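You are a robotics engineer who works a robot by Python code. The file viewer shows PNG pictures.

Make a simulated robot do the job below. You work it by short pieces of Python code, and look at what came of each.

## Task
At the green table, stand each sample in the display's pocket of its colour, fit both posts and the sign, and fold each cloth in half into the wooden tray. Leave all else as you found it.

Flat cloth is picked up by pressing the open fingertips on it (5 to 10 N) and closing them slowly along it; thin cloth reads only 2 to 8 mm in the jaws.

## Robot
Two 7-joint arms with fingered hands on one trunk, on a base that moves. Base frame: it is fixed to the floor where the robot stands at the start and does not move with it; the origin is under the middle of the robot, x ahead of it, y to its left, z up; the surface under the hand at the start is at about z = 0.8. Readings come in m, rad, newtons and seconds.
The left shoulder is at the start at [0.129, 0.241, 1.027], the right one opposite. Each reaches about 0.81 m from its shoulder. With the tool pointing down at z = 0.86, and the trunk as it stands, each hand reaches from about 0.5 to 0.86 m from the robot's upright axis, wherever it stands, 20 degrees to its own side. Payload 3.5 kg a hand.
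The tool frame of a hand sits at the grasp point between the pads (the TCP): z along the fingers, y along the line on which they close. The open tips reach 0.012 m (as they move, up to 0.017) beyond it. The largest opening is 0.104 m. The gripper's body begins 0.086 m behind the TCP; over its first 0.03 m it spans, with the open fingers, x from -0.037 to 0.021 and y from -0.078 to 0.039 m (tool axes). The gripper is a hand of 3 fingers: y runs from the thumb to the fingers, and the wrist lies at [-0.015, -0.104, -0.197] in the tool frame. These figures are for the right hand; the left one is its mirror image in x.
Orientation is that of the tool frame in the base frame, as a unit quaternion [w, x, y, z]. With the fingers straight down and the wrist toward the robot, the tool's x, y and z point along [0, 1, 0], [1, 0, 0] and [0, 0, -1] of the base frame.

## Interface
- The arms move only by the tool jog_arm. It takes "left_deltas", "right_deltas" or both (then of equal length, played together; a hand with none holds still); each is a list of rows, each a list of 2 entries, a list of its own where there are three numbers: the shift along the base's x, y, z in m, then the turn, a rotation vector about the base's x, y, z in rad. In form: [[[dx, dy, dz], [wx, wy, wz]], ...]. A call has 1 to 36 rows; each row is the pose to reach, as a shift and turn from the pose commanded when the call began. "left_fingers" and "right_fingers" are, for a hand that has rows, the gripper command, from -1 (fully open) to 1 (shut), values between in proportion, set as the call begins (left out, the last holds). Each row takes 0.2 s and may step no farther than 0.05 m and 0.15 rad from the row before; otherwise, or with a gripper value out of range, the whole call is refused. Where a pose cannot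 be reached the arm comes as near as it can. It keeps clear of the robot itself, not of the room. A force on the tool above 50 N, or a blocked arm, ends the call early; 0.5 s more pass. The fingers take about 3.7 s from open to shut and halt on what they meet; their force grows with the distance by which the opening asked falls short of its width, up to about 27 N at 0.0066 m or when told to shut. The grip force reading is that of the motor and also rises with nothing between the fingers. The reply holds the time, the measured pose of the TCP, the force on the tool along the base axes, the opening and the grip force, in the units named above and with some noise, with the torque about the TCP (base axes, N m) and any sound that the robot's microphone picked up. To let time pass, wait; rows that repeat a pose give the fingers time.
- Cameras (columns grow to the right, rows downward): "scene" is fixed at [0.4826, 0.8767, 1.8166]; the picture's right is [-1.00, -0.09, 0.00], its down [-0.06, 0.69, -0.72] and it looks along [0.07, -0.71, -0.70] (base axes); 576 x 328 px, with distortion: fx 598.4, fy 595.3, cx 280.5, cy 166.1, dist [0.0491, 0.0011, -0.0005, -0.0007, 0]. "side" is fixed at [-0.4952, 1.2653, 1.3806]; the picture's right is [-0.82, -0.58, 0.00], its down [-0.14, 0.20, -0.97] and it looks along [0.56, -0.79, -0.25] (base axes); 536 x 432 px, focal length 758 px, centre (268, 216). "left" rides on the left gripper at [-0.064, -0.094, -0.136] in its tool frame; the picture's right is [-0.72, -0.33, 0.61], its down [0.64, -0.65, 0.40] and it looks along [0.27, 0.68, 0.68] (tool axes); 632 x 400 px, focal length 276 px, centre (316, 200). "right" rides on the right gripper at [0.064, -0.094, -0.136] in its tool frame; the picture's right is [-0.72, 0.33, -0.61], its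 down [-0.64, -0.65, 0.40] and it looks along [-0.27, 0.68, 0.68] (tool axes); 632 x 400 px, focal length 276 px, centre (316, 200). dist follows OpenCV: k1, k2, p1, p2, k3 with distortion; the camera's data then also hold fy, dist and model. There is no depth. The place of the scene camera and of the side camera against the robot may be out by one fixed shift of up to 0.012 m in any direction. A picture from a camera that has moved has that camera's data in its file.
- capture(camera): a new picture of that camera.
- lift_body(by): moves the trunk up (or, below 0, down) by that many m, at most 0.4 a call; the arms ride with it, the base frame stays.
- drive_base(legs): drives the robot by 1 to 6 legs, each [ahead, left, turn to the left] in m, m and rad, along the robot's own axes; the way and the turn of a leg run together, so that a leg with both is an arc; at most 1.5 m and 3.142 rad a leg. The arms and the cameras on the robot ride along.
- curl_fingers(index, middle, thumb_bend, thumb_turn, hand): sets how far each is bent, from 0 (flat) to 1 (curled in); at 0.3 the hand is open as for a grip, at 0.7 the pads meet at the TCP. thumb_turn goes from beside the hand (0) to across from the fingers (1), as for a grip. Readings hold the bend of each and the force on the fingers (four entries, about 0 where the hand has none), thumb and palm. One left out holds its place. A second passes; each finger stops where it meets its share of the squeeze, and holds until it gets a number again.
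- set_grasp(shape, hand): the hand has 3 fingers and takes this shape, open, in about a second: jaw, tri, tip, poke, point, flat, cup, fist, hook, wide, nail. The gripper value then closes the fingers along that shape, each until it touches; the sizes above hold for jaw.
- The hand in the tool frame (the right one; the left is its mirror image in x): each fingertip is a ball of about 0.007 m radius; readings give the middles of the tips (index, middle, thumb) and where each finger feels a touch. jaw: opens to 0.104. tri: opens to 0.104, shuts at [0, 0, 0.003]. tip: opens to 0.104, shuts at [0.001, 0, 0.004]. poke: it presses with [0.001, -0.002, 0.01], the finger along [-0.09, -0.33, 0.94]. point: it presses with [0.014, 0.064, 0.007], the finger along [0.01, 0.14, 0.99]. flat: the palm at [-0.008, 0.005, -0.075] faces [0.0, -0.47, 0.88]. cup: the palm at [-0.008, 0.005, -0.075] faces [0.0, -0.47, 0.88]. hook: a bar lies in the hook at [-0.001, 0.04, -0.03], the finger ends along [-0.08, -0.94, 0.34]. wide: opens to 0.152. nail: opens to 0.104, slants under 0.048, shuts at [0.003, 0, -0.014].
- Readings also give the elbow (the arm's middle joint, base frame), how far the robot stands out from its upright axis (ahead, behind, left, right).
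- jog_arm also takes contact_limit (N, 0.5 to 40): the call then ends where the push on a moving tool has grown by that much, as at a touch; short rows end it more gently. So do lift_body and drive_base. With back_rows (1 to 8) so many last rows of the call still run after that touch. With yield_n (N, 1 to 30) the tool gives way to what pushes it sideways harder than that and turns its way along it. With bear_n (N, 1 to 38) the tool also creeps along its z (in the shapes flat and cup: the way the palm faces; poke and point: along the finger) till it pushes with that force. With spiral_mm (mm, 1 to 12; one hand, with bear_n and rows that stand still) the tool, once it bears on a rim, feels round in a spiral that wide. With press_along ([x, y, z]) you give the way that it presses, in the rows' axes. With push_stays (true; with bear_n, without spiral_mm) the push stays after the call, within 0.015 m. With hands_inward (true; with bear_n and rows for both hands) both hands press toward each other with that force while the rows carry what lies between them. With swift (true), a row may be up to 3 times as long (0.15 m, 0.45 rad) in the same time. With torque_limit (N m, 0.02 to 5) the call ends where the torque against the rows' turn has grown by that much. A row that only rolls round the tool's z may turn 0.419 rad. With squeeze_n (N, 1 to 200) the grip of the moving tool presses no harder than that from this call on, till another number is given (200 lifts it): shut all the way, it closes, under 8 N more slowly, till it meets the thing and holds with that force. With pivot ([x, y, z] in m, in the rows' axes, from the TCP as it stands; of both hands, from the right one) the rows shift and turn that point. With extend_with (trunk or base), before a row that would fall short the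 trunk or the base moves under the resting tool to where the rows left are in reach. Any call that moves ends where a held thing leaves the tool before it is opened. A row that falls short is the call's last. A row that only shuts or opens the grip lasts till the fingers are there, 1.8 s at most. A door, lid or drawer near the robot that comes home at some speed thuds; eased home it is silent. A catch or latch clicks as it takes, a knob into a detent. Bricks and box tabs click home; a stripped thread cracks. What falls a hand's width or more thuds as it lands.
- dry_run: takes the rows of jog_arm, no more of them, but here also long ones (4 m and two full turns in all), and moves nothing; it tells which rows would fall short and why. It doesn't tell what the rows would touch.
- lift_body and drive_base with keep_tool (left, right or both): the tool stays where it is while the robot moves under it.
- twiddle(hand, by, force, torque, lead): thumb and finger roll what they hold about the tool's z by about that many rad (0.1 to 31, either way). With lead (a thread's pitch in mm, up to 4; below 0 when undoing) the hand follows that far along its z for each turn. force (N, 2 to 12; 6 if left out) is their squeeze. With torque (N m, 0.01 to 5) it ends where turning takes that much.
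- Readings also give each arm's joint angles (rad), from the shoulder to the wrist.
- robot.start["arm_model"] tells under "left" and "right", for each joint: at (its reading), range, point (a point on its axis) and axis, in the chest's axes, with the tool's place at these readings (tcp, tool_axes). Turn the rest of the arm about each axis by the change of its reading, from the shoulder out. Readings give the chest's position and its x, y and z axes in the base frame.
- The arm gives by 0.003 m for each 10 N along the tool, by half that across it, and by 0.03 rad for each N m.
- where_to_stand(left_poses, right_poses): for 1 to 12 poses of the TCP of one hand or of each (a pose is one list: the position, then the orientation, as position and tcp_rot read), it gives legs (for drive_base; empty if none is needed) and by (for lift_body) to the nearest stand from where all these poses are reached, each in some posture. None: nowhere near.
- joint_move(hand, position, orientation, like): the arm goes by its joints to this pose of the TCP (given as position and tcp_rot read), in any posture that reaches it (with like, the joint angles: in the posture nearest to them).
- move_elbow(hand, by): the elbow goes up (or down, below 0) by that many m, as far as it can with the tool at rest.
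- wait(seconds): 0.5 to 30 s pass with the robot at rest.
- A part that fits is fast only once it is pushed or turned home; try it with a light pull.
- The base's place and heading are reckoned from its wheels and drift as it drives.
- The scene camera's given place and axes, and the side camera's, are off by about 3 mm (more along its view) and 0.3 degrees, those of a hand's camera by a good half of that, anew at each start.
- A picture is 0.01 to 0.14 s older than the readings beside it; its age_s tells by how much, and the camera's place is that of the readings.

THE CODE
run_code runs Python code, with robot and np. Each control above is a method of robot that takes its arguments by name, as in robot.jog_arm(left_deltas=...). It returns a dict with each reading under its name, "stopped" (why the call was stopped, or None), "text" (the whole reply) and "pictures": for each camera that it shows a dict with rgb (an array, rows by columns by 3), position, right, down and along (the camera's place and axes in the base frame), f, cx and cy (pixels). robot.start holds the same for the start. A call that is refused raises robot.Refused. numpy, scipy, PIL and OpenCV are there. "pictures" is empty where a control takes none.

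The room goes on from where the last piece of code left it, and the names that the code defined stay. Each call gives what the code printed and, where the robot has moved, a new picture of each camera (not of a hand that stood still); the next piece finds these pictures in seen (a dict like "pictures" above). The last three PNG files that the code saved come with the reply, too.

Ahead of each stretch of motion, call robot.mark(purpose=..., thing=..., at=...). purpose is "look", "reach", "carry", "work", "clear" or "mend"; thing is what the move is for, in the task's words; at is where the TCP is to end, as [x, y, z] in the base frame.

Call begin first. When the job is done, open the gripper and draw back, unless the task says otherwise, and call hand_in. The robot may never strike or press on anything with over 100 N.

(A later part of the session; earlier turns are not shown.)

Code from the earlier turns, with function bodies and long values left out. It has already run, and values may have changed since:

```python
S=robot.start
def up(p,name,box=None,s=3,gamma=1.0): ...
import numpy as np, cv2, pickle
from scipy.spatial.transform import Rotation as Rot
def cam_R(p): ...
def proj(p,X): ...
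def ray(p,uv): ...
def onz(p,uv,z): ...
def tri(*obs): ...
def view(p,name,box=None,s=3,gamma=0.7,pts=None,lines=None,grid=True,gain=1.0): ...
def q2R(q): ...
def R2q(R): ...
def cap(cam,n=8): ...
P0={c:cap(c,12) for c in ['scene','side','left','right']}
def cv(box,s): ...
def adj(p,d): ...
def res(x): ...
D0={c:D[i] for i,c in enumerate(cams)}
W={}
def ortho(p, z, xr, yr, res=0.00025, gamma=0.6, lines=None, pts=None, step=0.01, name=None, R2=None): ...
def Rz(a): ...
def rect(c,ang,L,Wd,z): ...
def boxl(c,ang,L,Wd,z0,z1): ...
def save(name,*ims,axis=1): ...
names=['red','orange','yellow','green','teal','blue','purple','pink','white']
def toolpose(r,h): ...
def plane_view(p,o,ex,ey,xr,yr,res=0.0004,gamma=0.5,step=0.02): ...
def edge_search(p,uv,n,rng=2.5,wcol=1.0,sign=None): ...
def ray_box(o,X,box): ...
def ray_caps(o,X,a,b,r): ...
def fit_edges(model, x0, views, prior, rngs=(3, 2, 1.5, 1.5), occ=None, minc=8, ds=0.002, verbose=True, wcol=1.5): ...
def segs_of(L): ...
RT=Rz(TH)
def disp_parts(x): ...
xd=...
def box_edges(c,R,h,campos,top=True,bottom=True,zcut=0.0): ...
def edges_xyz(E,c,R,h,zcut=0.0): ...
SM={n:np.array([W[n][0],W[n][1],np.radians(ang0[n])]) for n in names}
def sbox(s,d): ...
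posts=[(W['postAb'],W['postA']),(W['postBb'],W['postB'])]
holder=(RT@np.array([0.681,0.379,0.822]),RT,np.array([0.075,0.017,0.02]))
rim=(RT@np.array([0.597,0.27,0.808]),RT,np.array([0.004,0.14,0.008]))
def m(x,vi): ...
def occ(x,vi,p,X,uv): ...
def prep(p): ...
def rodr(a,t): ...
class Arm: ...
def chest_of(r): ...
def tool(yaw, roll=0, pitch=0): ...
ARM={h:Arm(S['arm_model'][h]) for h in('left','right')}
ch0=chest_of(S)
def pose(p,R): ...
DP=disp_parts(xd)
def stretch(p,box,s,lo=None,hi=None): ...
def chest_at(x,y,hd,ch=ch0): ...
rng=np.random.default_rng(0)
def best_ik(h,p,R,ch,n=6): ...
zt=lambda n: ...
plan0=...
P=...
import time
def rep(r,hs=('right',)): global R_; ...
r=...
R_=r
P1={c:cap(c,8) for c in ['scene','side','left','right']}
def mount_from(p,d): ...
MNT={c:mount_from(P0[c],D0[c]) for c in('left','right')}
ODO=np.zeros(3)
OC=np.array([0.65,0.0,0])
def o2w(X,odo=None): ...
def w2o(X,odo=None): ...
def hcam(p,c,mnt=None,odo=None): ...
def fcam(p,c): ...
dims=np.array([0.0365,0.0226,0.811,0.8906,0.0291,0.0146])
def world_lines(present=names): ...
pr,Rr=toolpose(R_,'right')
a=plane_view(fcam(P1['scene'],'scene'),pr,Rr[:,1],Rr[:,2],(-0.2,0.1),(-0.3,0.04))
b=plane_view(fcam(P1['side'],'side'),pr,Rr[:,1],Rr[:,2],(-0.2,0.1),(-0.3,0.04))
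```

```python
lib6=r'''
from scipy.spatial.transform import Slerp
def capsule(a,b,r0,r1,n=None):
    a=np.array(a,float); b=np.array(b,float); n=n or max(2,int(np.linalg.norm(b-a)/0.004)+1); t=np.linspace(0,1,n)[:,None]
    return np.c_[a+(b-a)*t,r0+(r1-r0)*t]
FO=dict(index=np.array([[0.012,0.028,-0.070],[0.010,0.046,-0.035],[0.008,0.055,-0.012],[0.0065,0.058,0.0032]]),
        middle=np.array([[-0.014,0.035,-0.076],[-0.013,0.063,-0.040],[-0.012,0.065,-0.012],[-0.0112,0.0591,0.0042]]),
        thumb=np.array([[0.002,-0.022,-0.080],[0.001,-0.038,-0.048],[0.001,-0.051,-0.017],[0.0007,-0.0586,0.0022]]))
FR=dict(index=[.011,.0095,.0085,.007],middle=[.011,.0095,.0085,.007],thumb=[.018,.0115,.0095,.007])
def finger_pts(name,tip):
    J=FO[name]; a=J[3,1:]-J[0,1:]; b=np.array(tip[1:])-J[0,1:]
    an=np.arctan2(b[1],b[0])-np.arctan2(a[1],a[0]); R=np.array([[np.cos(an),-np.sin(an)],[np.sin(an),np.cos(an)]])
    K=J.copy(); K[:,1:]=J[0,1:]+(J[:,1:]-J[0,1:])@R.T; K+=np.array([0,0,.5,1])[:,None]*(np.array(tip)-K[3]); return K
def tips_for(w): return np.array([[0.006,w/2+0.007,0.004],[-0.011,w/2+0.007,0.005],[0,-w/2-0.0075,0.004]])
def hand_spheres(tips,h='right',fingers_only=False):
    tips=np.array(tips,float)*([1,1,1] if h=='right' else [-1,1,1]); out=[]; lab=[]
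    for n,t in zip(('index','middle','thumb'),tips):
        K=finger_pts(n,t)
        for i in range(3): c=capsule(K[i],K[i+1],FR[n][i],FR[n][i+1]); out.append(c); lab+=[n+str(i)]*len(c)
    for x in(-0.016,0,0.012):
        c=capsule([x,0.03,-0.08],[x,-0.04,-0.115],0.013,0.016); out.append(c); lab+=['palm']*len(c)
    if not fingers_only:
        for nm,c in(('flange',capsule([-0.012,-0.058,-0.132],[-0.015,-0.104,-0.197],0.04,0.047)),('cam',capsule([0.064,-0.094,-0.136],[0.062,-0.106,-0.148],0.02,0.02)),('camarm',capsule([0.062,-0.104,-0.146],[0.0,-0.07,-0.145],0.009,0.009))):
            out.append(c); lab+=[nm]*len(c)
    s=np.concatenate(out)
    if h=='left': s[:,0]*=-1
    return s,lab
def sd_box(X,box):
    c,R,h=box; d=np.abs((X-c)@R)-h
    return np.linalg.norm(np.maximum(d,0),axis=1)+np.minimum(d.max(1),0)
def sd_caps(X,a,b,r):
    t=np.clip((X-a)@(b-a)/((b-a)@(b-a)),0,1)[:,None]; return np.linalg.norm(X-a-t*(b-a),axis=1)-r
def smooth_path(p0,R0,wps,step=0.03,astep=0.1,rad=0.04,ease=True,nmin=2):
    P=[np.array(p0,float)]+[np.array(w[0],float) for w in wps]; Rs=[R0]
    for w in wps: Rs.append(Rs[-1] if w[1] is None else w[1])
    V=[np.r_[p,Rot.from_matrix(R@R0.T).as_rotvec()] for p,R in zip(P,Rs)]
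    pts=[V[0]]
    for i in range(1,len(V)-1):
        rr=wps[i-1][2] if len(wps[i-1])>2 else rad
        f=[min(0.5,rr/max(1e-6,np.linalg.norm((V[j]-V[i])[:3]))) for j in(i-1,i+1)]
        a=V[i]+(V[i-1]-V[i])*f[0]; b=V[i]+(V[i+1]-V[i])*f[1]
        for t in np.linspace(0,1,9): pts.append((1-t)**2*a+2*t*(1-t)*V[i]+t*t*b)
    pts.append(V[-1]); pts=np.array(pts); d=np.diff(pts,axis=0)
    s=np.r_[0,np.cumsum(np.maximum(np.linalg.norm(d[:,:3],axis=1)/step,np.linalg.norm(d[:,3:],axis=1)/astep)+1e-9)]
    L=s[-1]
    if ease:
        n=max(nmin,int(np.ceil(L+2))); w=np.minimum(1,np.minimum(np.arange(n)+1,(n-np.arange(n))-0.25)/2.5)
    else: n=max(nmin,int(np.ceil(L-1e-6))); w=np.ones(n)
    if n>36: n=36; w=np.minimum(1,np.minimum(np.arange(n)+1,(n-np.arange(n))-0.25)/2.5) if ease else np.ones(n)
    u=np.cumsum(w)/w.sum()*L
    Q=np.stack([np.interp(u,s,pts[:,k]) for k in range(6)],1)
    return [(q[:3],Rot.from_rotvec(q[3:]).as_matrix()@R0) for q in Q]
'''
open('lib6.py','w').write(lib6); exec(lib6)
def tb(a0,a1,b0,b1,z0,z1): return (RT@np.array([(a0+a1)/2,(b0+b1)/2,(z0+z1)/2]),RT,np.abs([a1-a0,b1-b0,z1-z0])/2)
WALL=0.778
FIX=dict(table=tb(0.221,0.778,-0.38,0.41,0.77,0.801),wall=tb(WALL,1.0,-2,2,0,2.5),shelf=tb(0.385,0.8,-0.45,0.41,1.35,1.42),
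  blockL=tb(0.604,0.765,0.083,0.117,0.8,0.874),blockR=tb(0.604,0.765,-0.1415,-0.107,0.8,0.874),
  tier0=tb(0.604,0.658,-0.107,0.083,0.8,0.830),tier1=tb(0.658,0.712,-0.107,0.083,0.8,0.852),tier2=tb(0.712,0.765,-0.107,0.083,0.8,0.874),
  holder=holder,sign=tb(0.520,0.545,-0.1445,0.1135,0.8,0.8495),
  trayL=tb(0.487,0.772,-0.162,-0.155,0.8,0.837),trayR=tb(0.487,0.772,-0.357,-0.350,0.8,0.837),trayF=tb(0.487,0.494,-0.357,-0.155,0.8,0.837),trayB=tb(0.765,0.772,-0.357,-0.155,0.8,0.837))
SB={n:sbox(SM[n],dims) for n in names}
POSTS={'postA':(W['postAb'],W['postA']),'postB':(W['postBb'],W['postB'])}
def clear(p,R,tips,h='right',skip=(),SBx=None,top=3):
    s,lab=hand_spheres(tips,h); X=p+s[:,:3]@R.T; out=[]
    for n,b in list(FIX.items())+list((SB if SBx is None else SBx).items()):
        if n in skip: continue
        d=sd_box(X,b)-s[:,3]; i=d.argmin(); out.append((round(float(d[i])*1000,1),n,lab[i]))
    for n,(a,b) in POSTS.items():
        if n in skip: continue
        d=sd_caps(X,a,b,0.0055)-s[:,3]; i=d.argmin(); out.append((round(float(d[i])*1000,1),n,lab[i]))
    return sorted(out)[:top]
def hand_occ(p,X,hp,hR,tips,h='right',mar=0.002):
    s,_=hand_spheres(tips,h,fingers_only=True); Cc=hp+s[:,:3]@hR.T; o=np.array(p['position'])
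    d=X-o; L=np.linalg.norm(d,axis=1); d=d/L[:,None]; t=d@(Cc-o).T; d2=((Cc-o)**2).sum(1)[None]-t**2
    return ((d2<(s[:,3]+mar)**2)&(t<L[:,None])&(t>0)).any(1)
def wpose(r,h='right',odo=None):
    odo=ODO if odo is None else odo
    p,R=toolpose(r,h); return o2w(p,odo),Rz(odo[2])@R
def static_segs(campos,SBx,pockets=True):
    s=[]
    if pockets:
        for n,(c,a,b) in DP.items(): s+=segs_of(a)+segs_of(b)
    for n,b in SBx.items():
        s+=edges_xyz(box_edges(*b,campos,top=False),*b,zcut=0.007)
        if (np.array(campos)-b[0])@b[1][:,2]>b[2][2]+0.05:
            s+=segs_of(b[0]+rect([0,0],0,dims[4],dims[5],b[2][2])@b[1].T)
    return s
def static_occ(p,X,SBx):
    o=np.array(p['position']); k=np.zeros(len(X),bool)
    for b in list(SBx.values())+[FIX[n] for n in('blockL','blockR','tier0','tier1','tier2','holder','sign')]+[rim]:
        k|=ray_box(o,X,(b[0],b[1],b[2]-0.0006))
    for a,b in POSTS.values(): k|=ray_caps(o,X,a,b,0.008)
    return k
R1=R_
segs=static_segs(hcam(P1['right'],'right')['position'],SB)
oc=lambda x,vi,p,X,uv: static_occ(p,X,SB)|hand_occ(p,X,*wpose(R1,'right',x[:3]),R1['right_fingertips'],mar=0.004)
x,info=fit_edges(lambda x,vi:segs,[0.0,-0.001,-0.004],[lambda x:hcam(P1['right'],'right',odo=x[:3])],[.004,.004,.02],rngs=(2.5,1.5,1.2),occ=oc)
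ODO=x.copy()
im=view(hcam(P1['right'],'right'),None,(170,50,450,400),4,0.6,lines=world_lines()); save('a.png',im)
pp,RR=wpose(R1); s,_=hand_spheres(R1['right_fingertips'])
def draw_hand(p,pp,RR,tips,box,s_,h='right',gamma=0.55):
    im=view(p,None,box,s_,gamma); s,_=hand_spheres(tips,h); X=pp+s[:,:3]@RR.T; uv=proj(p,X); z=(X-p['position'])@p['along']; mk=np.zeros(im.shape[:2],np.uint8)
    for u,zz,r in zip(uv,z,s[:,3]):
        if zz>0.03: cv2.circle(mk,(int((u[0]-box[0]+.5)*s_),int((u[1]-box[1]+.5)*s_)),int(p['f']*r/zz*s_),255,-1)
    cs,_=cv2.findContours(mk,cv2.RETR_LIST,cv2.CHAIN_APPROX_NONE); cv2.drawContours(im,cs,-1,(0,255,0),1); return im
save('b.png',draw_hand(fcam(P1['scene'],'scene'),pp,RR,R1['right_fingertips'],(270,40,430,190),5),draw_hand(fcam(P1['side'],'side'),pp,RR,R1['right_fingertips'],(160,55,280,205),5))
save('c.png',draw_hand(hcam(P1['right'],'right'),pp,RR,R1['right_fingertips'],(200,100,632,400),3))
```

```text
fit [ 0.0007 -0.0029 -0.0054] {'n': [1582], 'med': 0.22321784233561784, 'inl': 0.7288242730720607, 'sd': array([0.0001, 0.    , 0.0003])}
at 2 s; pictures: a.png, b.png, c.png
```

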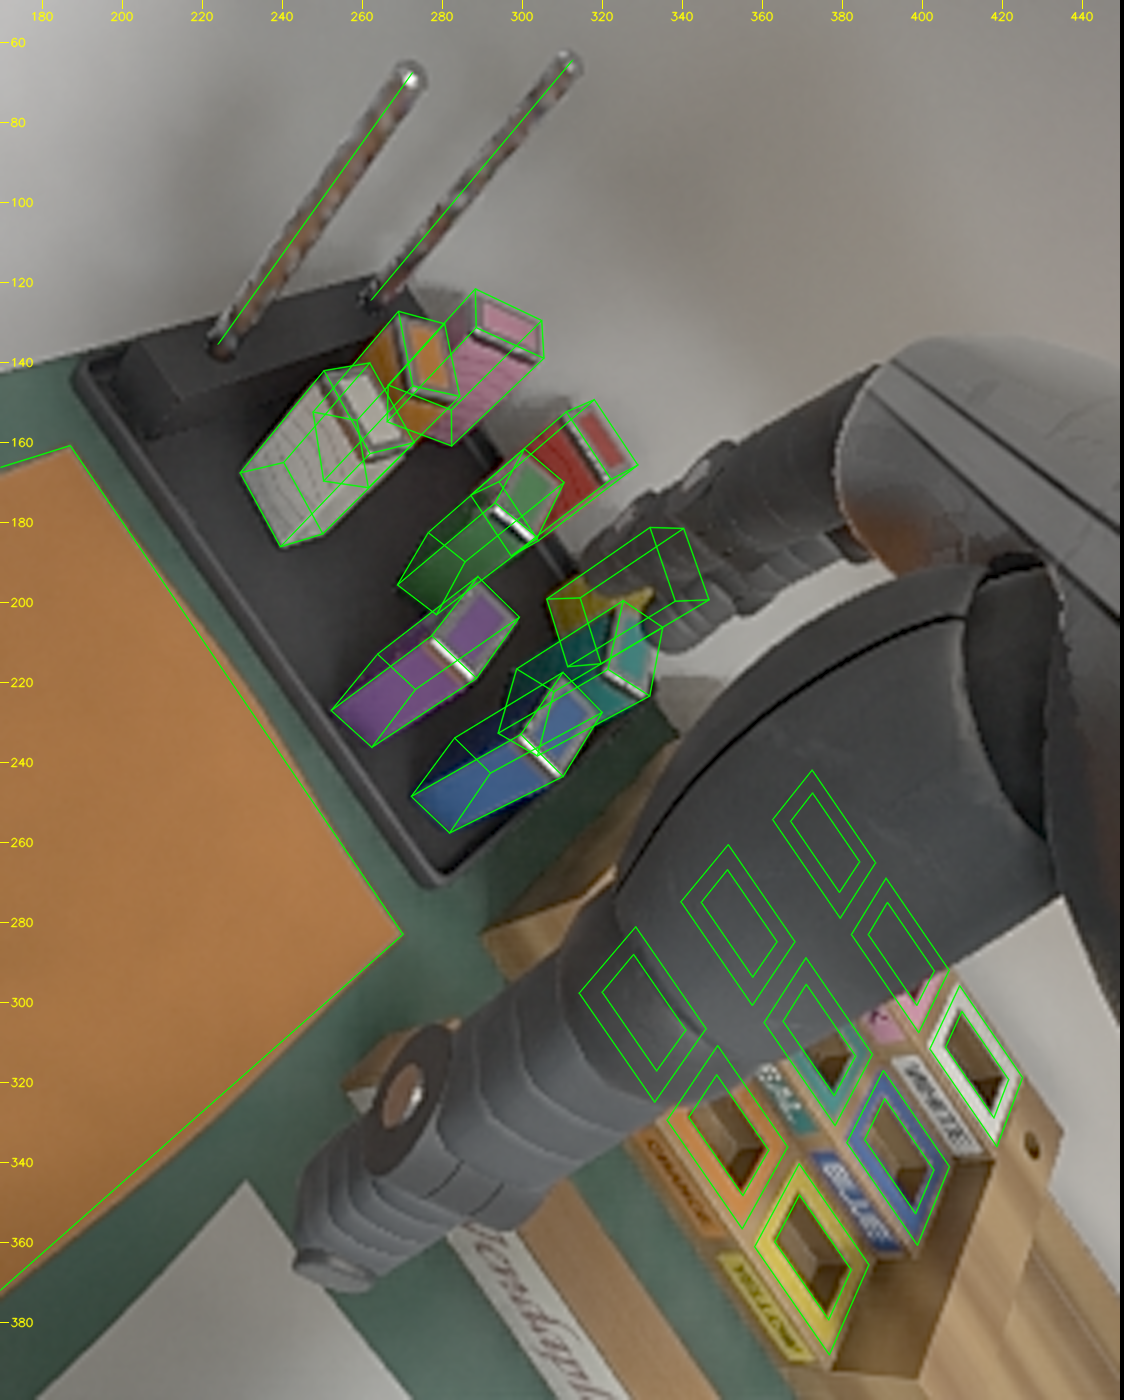

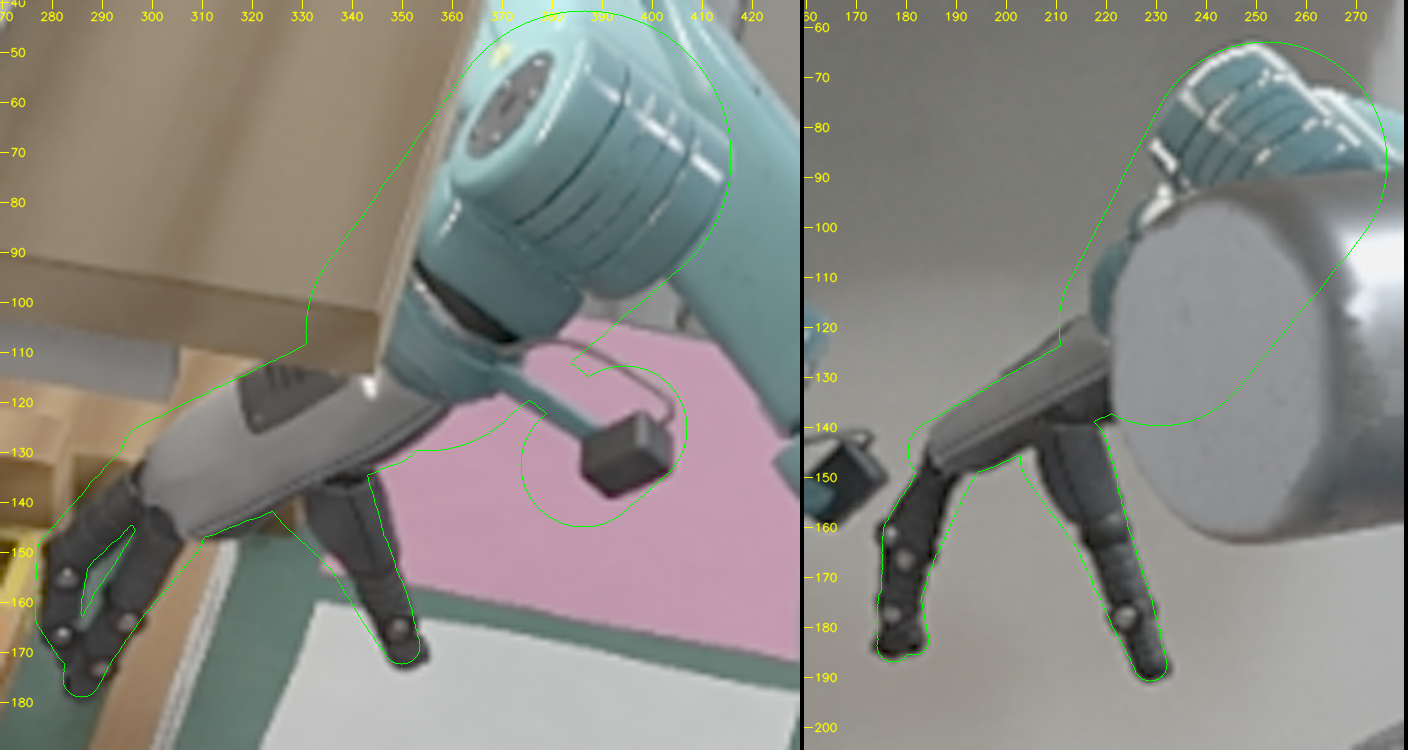

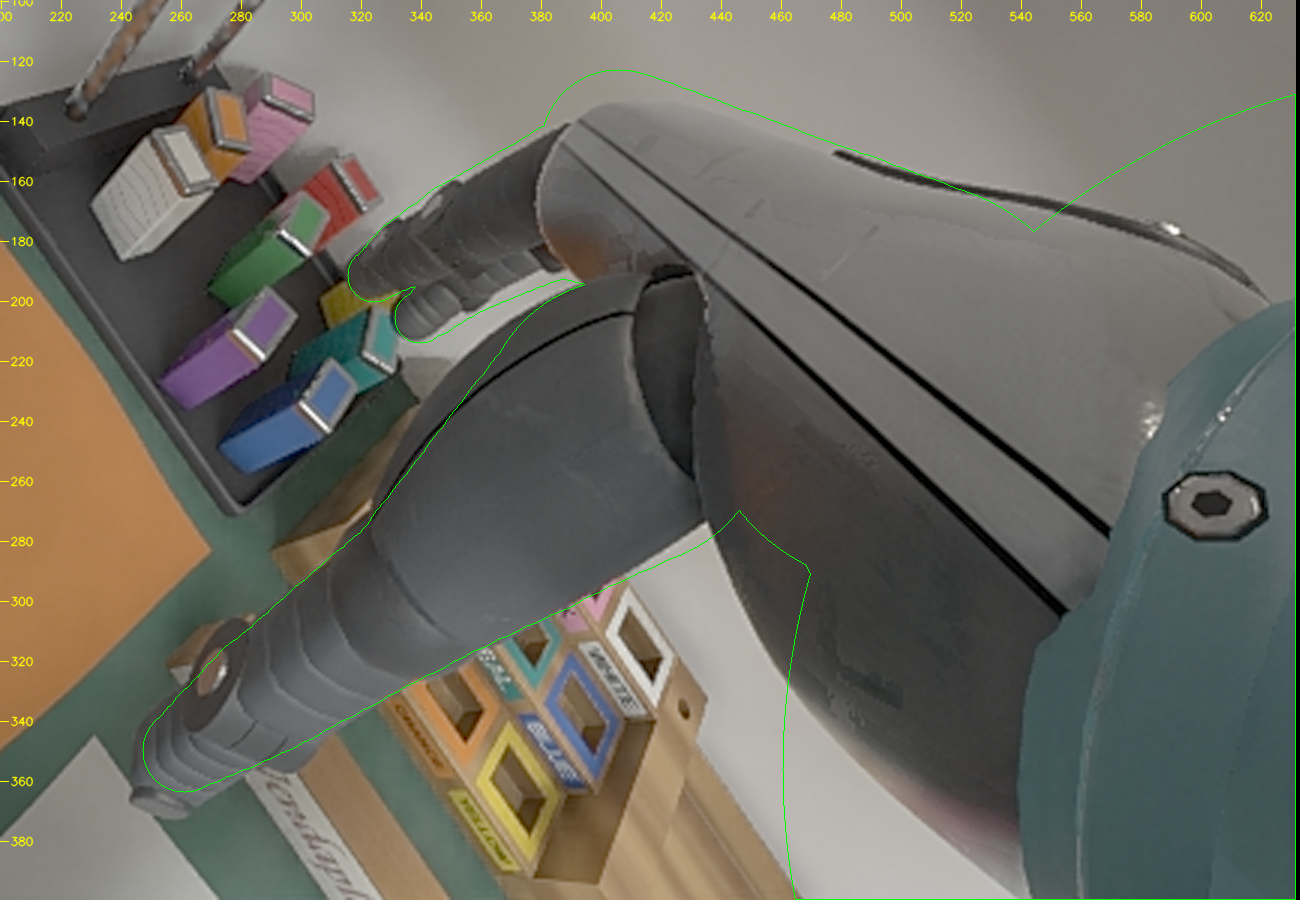

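```python
GT=np.array([-0.0025,0,0.0045]); HS=0.0796; PD=0.018
def gpose(c,R): return np.array(c)-R@GT
def placed_box(n): 
    c=DP[n][0]; return (np.r_[c[:2],c[2]-PD+HS/2],Rz(xd[2]+np.pi/2),np.array([dims[0]/2,dims[1]/2,HS/2]))
def try_order(order):
    SBx=dict(SB)
    for n,mode,y0,ro,pi,dep in order:
        w=dims[0] if mode=='N' else dims[1]; y1=np.degrees(xd[2])+(90 if mode=='N' else 0)
        R=tool(y0,ro,pi); p=gpose(np.r_[SM[n][:2],dims[3]-dep],R)
        a=clear(p,R,tips_for(w+0.008),skip=(n,),SBx=SBx,top=2)
        SBx[n]=placed_box(n); R=tool(y1,ro,pi); p=gpose(SBx[n][0]+[0,0,HS/2-dep],R)
        b=clear(p,R,tips_for(w+0.007),skip=(n,),SBx=SBx,top=2)
        print(n,mode,'pick',a,'place',b)
A_={n:np.degrees(SM[n][2]) for n in names}
try_order([('purple','N',A_['purple'],20,0,.012),('blue','W',A_['blue']+90,0,0,.014),('yellow','N',A_['yellow'],35,0,.010),('teal','W',A_['teal']+90,0,0,.014),('green','N',A_['green'],10,0,.011),('orange','N',A_['orange'],0,0,.012),('white','N',A_['white'],25,0,.012),('pink','W',A_['pink']-90,0,25,.012),('red','N',A_['red'],25,0,.009)])
for ro in(0,15,30,45,60):
  for pi in(0,10,20,30):
    out=[]
    for mode,y0 in(('W',A_['pink']-90),('N',A_['pink']),('N',A_['pink']-180)):
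        w=dims[0] if mode=='N' else dims[1]
        for h,sg in (('right',1),('left',-1)):
            if (y0>100 and h=='left') or (y0<0 and h=='right') or (mode=='W' and h=='left'): continue
            R=tool(y0,ro*sg,pi); p=np.r_[SM['pink'][:2],dims[3]-.012]-R@(GT*[sg,1,1])
            out.append(clear(p,R,tips_for(w+0.008)*[sg,1,1],h=h,skip=('pink','orange','white','green'),top=1)[0])
    print(ro,pi,out)
```

```text
purple N pick [(8.6, 'green', 'middle1'), (26.9, 'blue', 'middle2')] place [(24.2, 'wall', 'middle2'), (40.1, 'tier2', 'index2')]
blue W pick [(27.7, 'blockL', 'thumb2'), (31.6, 'teal', 'middle2')] place [(18.8, 'tier2', 'middle2'), (27.6, 'blockR', 'middle2')]
yellow N pick [(1.7, 'teal', 'thumb1'), (2.1, 'red', 'index1')] place [(0.5, 'blockR', 'thumb2'), (29.9, 'blue', 'middle2')]
teal W pick [(-20.7, 'wall', 'flange'), (14.5, 'green', 'middle1')] place [(18.8, 'tier2', 'middle2'), (25.6, 'purple', 'index0')]
green N pick [(1.5, 'red', 'middle1'), (27.0, 'orange', 'index1')] place [(7.2, 'teal', 'thumb2'), (20.9, 'blockL', 'index2')]
orange N pick [(0.5, 'postA', 'middle0'), (9.2, 'white', 'thumb2')] place [(7.2, 'yellow', 'thumb2'), (22.8, 'green', 'middle0')]
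white N pick [(-1.0, 'postB', 'middle0'), (30.1, 'holder', 'index2')] place [(24.6, 'wall', 'middle2'), (26.8, 'teal', 'index1')]
pink W pick [(2.5, 'wall', 'middle0'), (20.7, 'postA', 'index0')] place [(4.6, 'wall', 'middle1'), (11.6, 'teal', 'thumb2')]
red N pick [(12.5, 'wall', 'middle2'), (54.4, 'postA', 'middle0')] place [(-0.6, 'blockL', 'index2'), (7.2, 'orange', 'thumb2')]
0 0 [(-10.2, 'wall', 'middle0'), (-97.1, 'wall', 'flange'), (-17.4, 'postA', 'flange')]
0 10 [(-5.7, 'wall', 'middle0'), (-122.3, 'wall', 'flange'), (-11.0, 'wall', 'middle0')]
0 20 [(-0.4, 'wall', 'middle0'), (-144.3, 'wall', 'flange'), (-7.1, 'postA', 'palm')]
0 30 [(4.8, 'wall', 'middle1'), (-156.0, 'wall', 'flange'), (-6.4, 'postA', 'palm')]
15 0 [(-11.0, 'postA', 'palm'), (-62.6, 'wall', 'flange'), (-9.9, 'wall', 'middle0')]
15 10 [(-4.7, 'postA', 'palm'), (-91.4, 'wall', 'flange'), (-22.6, 'postB', 'flange')]
15 20 [(6.5, 'wall', 'middle1'), (-117.9, 'wall', 'flange'), (-33.9, 'postB', 'flange')]
15 30 [(10.2, 'wall', 'middle1'), (-141.5, 'wall', 'flange'), (-25.3, 'postB', 'flange')]
30 0 [(-17.2, 'postA', 'palm'), (-29.8, 'wall', 'flange'), (-4.1, 'wall', 'middle1')]
30 10 [(-6.4, 'postA', 'palm'), (-62.0, 'wall', 'flange'), (-15.3, 'postB', 'flange')]
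30 20 [(2.2, 'postA', 'index0'), (-92.7, 'wall', 'flange'), (-30.9, 'postB', 'flange')]
30 30 [(8.3, 'postA', 'index1'), (-121.2, 'wall', 'flange'), (-37.5, 'postB', 'flange')]
45 0 [(-14.3, 'postA', 'index0'), (-1.1, 'wall', 'flange'), (-5.7, 'red', 'index1')]
45 10 [(-14.3, 'postA', 'middle0'), (-36.1, 'wall', 'flange'), (-2.7, 'red', 'index1')]
45 20 [(-6.0, 'postA', 'middle0'), (-70.5, 'wall', 'flange'), (-7.0, 'postB', 'flange')]
45 30 [(-0.2, 'postA', 'middle0'), (-103.3, 'wall', 'flange'), (-20.7, 'postB', 'flange')]
60 0 [(-20.1, 'postB', 'flange'), (-5.4, 'red', 'thumb1'), (-11.1, 'red', 'index0')]
60 10 [(-11.3, 'postA', 'middle0'), (-15.6, 'wall', 'flange'), (-6.3, 'red', 'index1')]
60 20 [(-12.9, 'postA', 'middle0'), (-52.8, 'wall', 'flange'), (-1.1, 'red', 'index1')]
60 30 [(-7.6, 'postA', 'middle0'), (-88.8, 'wall', 'flange'), (-4.8, 'postB', 'flange')]
at 2 s; pictures: none, as the robot has not moved
```

```python
CMD={h:toolpose(R_,h) for h in('left','right')}   # commanded poses, odometry frame
def gval(w): return float(np.clip(1-2*w/0.1037,-1,1))
def cur(h='right'): p,R=CMD[h]; return o2w(p),Rz(ODO[2])@R
def rows_of(h,poses):
    p0,R0=CMD[h]; return [[[float(v) for v in w2o(p)-p0],[float(v) for v in Rot.from_matrix(Rz(-ODO[2])@R@R0.T).as_rotvec()]] for p,R in poses]
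LOG=[]
def play(P,fing=None,quiet=False,resync=False,**kw):
    global R_
    a={}
    n=max(len(v) for v in P.values())
    for h,poses in P.items():
        poses=list(poses)+[poses[-1]]*(n-len(poses)); a[h+'_deltas']=rows_of(h,poses)
        if fing and fing.get(h) is not None: a[h+'_fingers']=fing[h]
    r=robot.jog_arm(**a,**kw); R_=r; LOG.append({k:v for k,v in r.items() if k!='pictures'})
    for h,poses in P.items():
        pm,Rm=toolpose(r,h); pt=w2o(poses[-1][0]); Rt=Rz(-ODO[2])@poses[-1][1]
        e=pm-pt; ea=Rot.from_matrix(Rm@Rt.T).as_rotvec()
        if r['stopped'] or resync or 'bear_n' in kw or 'yield_n' in kw or np.linalg.norm(e)>0.006: CMD[h]=(pm,Rm)
        else: CMD[h]=(pt,Rt)
        if not quiet: print(h,'err mm',(e*1000).round(1),'deg',np.degrees(ea).round(2))
    if not quiet: rep(r,tuple(P))
    return r
def path_clear(poses,tips,h='right',skip=()):
    return min((clear(p,R,tips,h,skip,top=1)[0],i) for i,(p,R) in enumerate(poses))
def plan(wps,h='right',**kw): return smooth_path(*cur(h),wps,**kw)
def dry(P):
    r=robot.dry_run(**{h+'_deltas':rows_of(h,v) for h,v in P.items()}); t=r['text']
    return '; '.join(l for l in t.split('\n') if 'fingertips' not in l)
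n='purple'; Rg=tool(A_[n],20,0); pg=gpose(np.r_[SM[n][:2],dims[3]-0.012],Rg)
ps=plan([(pg+[-0.01,0,0.075],Rg),(pg+[0,0,0.035],Rg)])
print(len(ps),path_clear(ps,tips_for(0.08)),dry({'right':ps}))
robot.mark(purpose='reach',thing='purple sample',at=pg.tolist())
r=play({'right':ps},{'right':gval(0.047)}); print(r['right_fingertips'])
```

```text
10 ((15.5, 'green', 'index2'), 9) every row is in reach
right err mm [ 0.5  0.3 -0.4] deg [-0.13 -0.1  -0.18]
t 4.2 stopped None
right p [0.6497, 0.1211, 0.9166] F [0.9, 0.4, -0.3] M [-0.1, 0.07, -0.05] w 0.0459 gf 0.0 bend [0.52, 0.52, 0.52, 1.0] ff [0.0, 0.0, 0.0, 0.0, 0.0, 0.0]
right joints allow a turn about the tool's z of: [1.745, -2.269]
[[0.0057, 0.03, 0.004], [-0.0115, 0.0301, 0.004], [0.0006, -0.0307, 0.0034]]
at 4 s; pictures: scene, right, side
```

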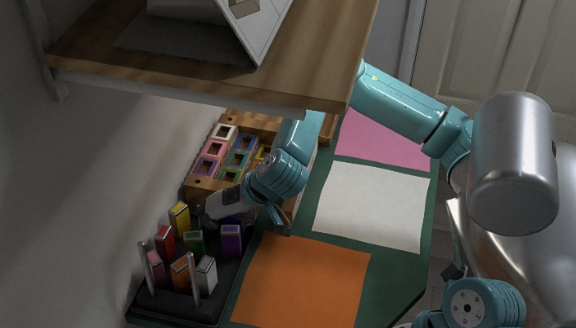

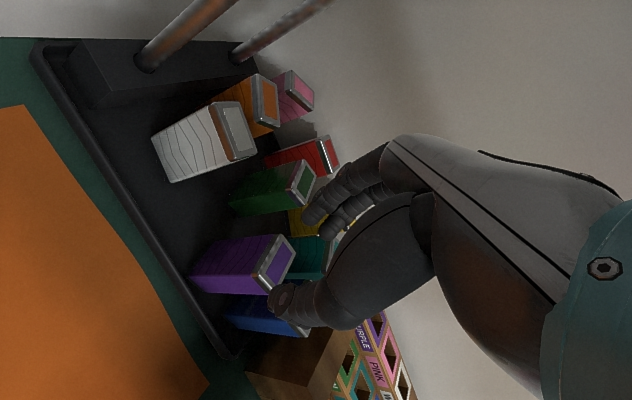

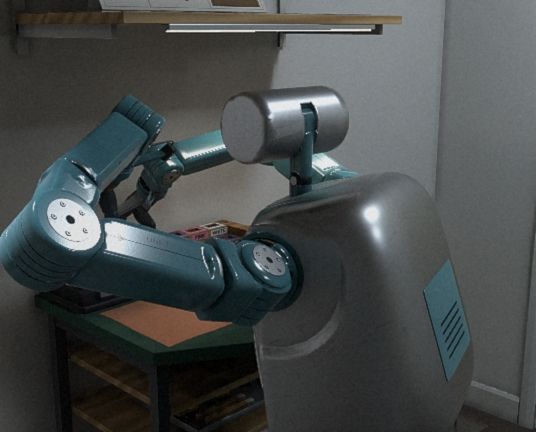

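```python
P2={c:cap(c,6) for c in ['scene','right']}; R2=R_
pp,RR=wpose(R2); tp=R2['right_fingertips']
view(hcam(P2['right'],'right'),'a.png',(130,50,450,400),3.6,0.55,lines=world_lines())
save('b.png',draw_hand(hcam(P2['right'],'right'),pp,RR,tp,(230,120,470,360),5))
save('c.png',draw_hand(fcam(P2['scene'],'scene'),pp,RR,tp,(185,140,310,260),8))
```

```text
at 4 s; pictures: a.png, b.png, c.png
```

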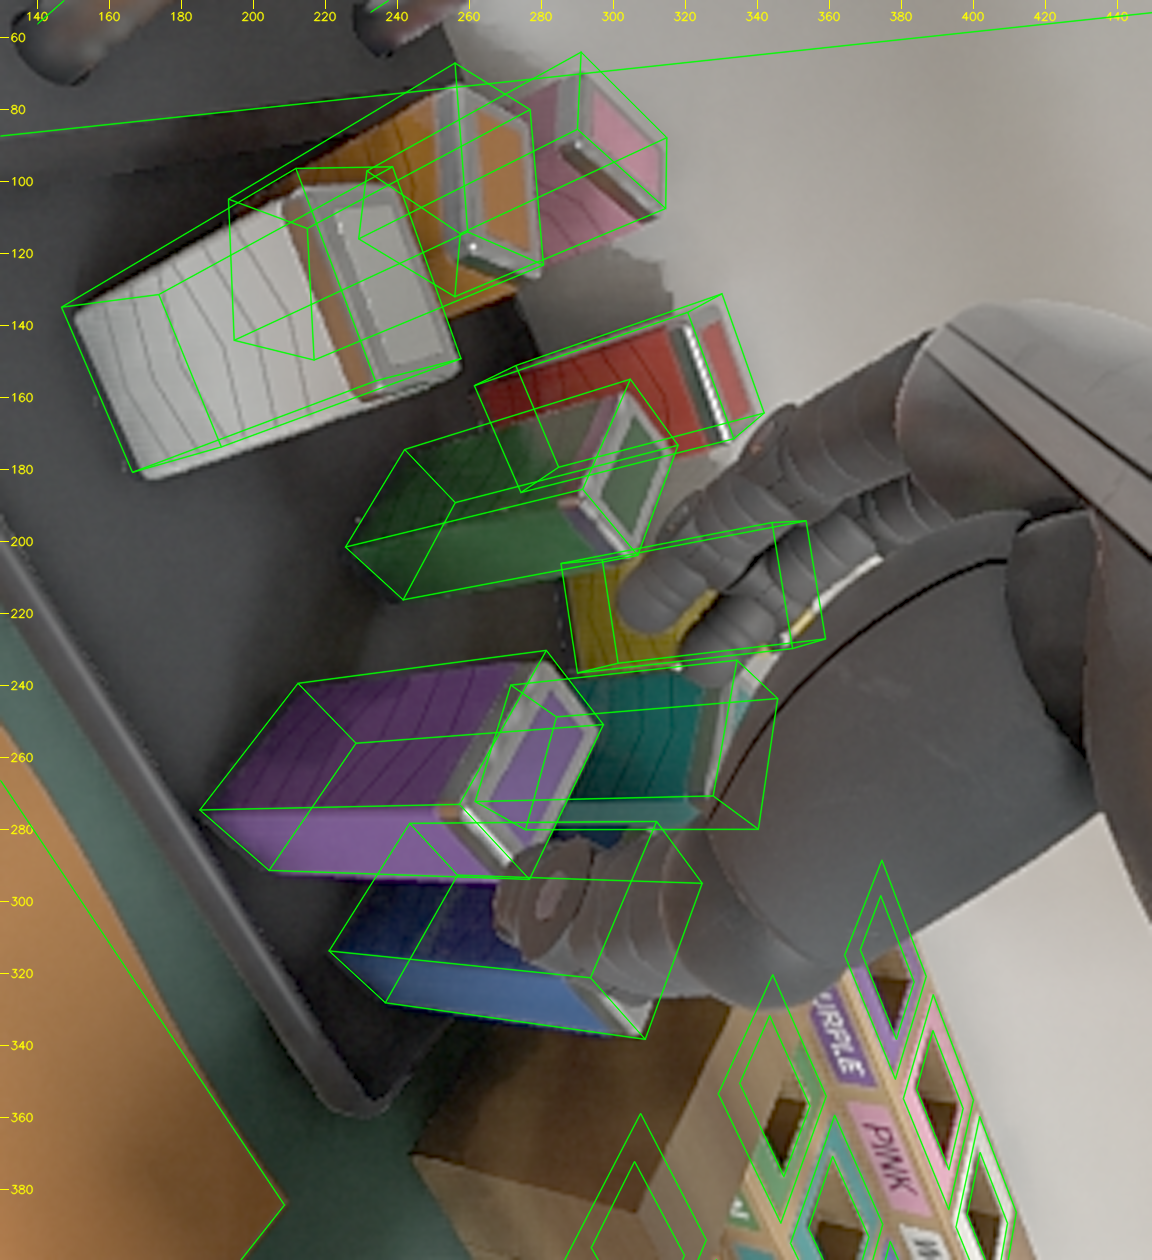

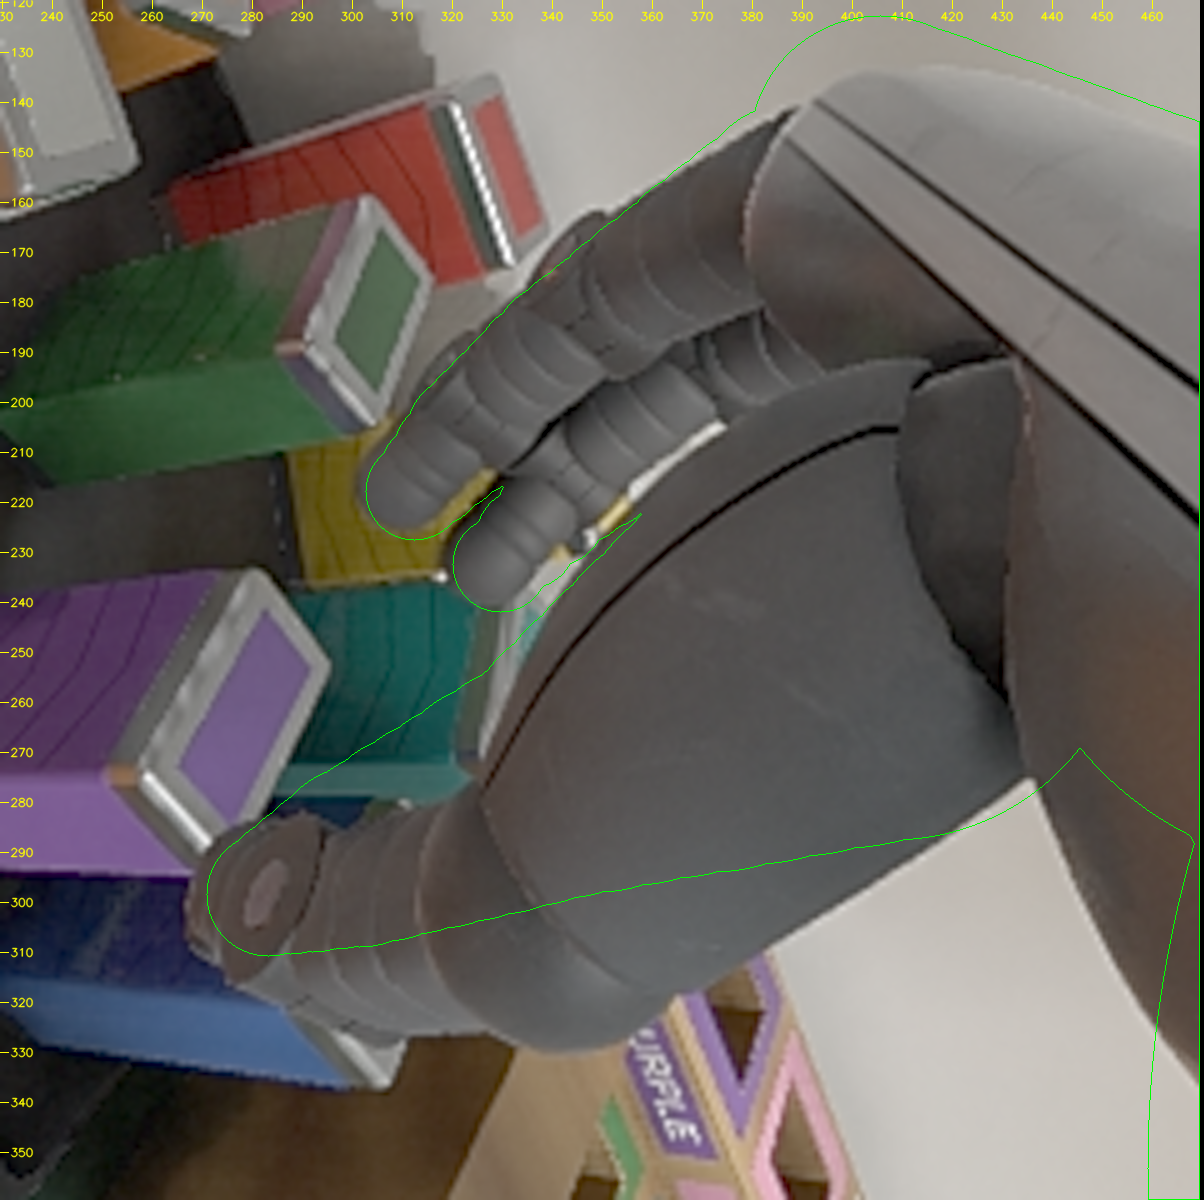

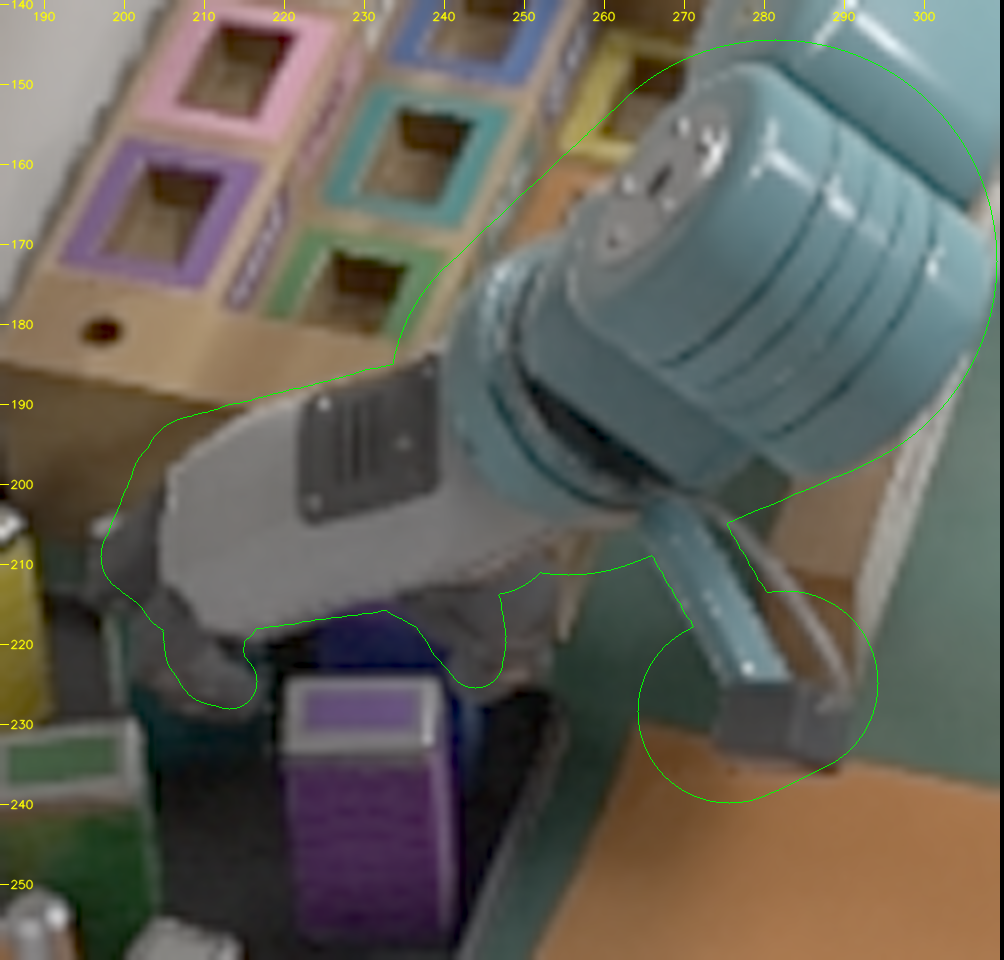

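```python
p=hcam(P2['right'],'right')
def tool_pt(p,uv,pp,RR,x):
    o,v=ray(p,uv); o=(o-pp)@RR; v=v@RR; return o+v*(x-o[0])/v[0]
for nm,uv,xx in(('thumbIP',(282.5,298),0.009),('thumbMCP',(335,305),0.004),('idxPIP',(342,170),0.017),('idxDIP',(318,193),0.014)): print(nm,tool_pt(p,uv,pp,RR,xx))
p1=hcam(P1['right'],'right'); q1,Q1=wpose(R1)
for nm,uv,xx in(('thumbIP',(270,323),0.009),('thumbMCP',(335,295),0.004)): print('open',nm,tool_pt(p1,uv,q1,Q1,xx))
def finger_pts(name,tip):
    J=FO[name]; tip=np.array(tip)
    if name=='thumb':
        f=(tip[1]-J[3,1])/0.028
        return np.array([J[0],[0.001,-0.038-0.004*min(f,1.5),-0.048],tip+[0,0.007-0.0175*min(f,1)-0.004*max(f-1,0),-0.019+0.003*f],tip])
    a=J[3,1:]-J[0,1:]; b=tip[1:]-J[0,1:]
    an=np.arctan2(b[1],b[0])-np.arctan2(a[1],a[0]); R=np.array([[np.cos(an),-np.sin(an)],[np.sin(an),np.cos(an)]])
    K=J.copy(); K[:,1:]=J[0,1:]+(J[:,1:]-J[0,1:])@R.T; K+=np.array([0,0,.5,1])[:,None]*(tip-K[3]); return K
HV=[('left',P0['left'],S,False),('right',P0['right'],S,False),('right',P1['right'],R1,True),('right',P2['right'],R2,True)]
def unpack(x):
    return dict(xd=x[:11],sm=x[11:38].reshape(9,3),dims=x[38:44],scene=x[44:50],side=x[50:56],sh=x[56:59],left=x[59:65],right=x[65:71],odo=x[71:74],pv=x[74:].reshape(-1,3))
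def vfun(i):
    def f(x):
        u=unpack(x)
        if i<2:
            c=('scene','side')[i]; return adj(P0[c],u[c]+np.r_[u['sh'],0,0,0])
        h,p,r,mv=HV[i-2]; q=hcam(p,h,u[h],u['odo'] if mv else np.zeros(3)); q['position']=q['position']+u['pv'][i-2]; return q
    return f
for c in P0: prep(P0[c])
x0=np.r_[xd,np.concatenate([SM[n] for n in names]),dims,D0['scene']-[0,0,.0015,0,0,0],D0['side']-[0,0,.0015,0,0,0],0,0,.0015,MNT['left'],MNT['right'],ODO,np.zeros(12)]
VF=[vfun(i) for i in range(6)]
EV={(n,vi):box_edges(*SB[n],VF[vi](x0)['position'],top=False) for n in names for vi in range(6)}
_c={}
def m(x,vi):
    key=(vi,x[:44].tobytes())
    if key in _c: return _c[key]
    u=unpack(x); s=[]; d=u['dims']
    if vi!=1:
        for n,(c,a,b) in disp_parts(u['xd']).items(): s+=segs_of(a)+segs_of(b)
    for i,n in enumerate(names):
        q=u['sm'][i]; s+=edges_xyz(EV[(n,vi)],*sbox(q,d),zcut=0.007)
        if vi!=1: s+=segs_of(rect(q,q[2],d[4],d[5],d[3]))
    if len(_c)>3000: _c.clear()
    _c[key]=np.array(s); return _c[key]
def occ(x,vi,p,X,uv):
    u=unpack(x); k=static_occ(p,X,{n:sbox(u['sm'][i],u['dims']) for i,n in enumerate(names)})
    if vi>=2:
        h,_,r,mv=HV[vi-2]; k|=hand_occ(p,X,*wpose(r,h,u['odo'] if mv else np.zeros(3)),r[h+'_fingertips'],h,mar=0.004)
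    return k
pri=np.r_[[.003,.003,.03,.003,.002,.002,.002,.002,.002,.002,.002],[.003,.003,.1]*9,[.002]*6,[.002]*3+[.003]*3,[.002]*3+[.003]*3,[.003]*3,[.0007]*3+[.002]*3,[.0005]*3+[.002]*3,[.004,.004,.02],[.0003]*12]
t=time.time(); xg,info=fit_edges(m,x0,VF,pri,rngs=(3,2,1.5),occ=occ,ds=0.004,verbose=False); print(time.time()-t,info['n'],info['med'],info['inl'])
u=unpack(xg); u0=unpack(x0)
for k in u: print(k,u[k] if k!='sm' else (u[k]-u0[k]))
view(VF[5](xg),'a.png',(130,50,450,400),3.6,0.55,lines=[np.array(s) for s in m(xg,5)])
save('b.png',draw_hand(hcam(P2['right'],'right'),pp,RR,tp,(230,120,470,360),4))
```

```text
thumbIP [ 0.009  -0.0388 -0.014 ]
thumbMCP [ 0.004  -0.0454 -0.0506]
idxPIP [ 0.017   0.0452 -0.0326]
idxDIP [ 0.014   0.0432 -0.0051]
open thumbIP [ 0.009  -0.0511 -0.0127]
open thumbMCP [ 0.004  -0.0403 -0.0483]
16.65743660926819 [1121, 278, 873, 1221, 806, 678] 0.15477815062550096 0.8316254771950975
xd [ 0.6733 -0.1299 -0.1701  0.8526  0.0222  0.054   0.0631  0.0398  0.0252  0.0542  0.0441]
sm [[ 0.0008 -0.0012  0.0245]
 [ 0.0007 -0.0018  0.0023]
 [ 0.0008 -0.0018 -0.009 ]
 [ 0.0006 -0.0016 -0.0055]
 [ 0.0003 -0.0016 -0.0034]
 [ 0.0005 -0.0016 -0.0039]
 [ 0.0004 -0.0016 -0.0058]
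 [ 0.001  -0.0017  0.0075]
 [ 0.0004 -0.0017  0.0034]]
dims [0.037  0.0228 0.8123 0.8915 0.0314 0.0168]
scene [-0.0016 -0.0003  0.0009 -0.0008 -0.0003 -0.0018]
side [ 0.0003  0.0009  0.0001 -0.0002 -0.0011 -0.0034]
sh [-0.0017  0.0022  0.0024]
left [-0.0006  0.0002 -0.0002 -0.0007  0.002  -0.0056]
right [-0.0003  0.0006 -0.0004 -0.0007  0.0055 -0.0036]
odo [-0.0003 -0.0023 -0.0075]
pv [[ 0.     -0.     -0.    ]
 [-0.0001  0.0002 -0.0001]
 [-0.     -0.0001 -0.0001]
 [ 0.      0.0009  0.0005]]
at 4 s; pictures: a.png, b.png
```

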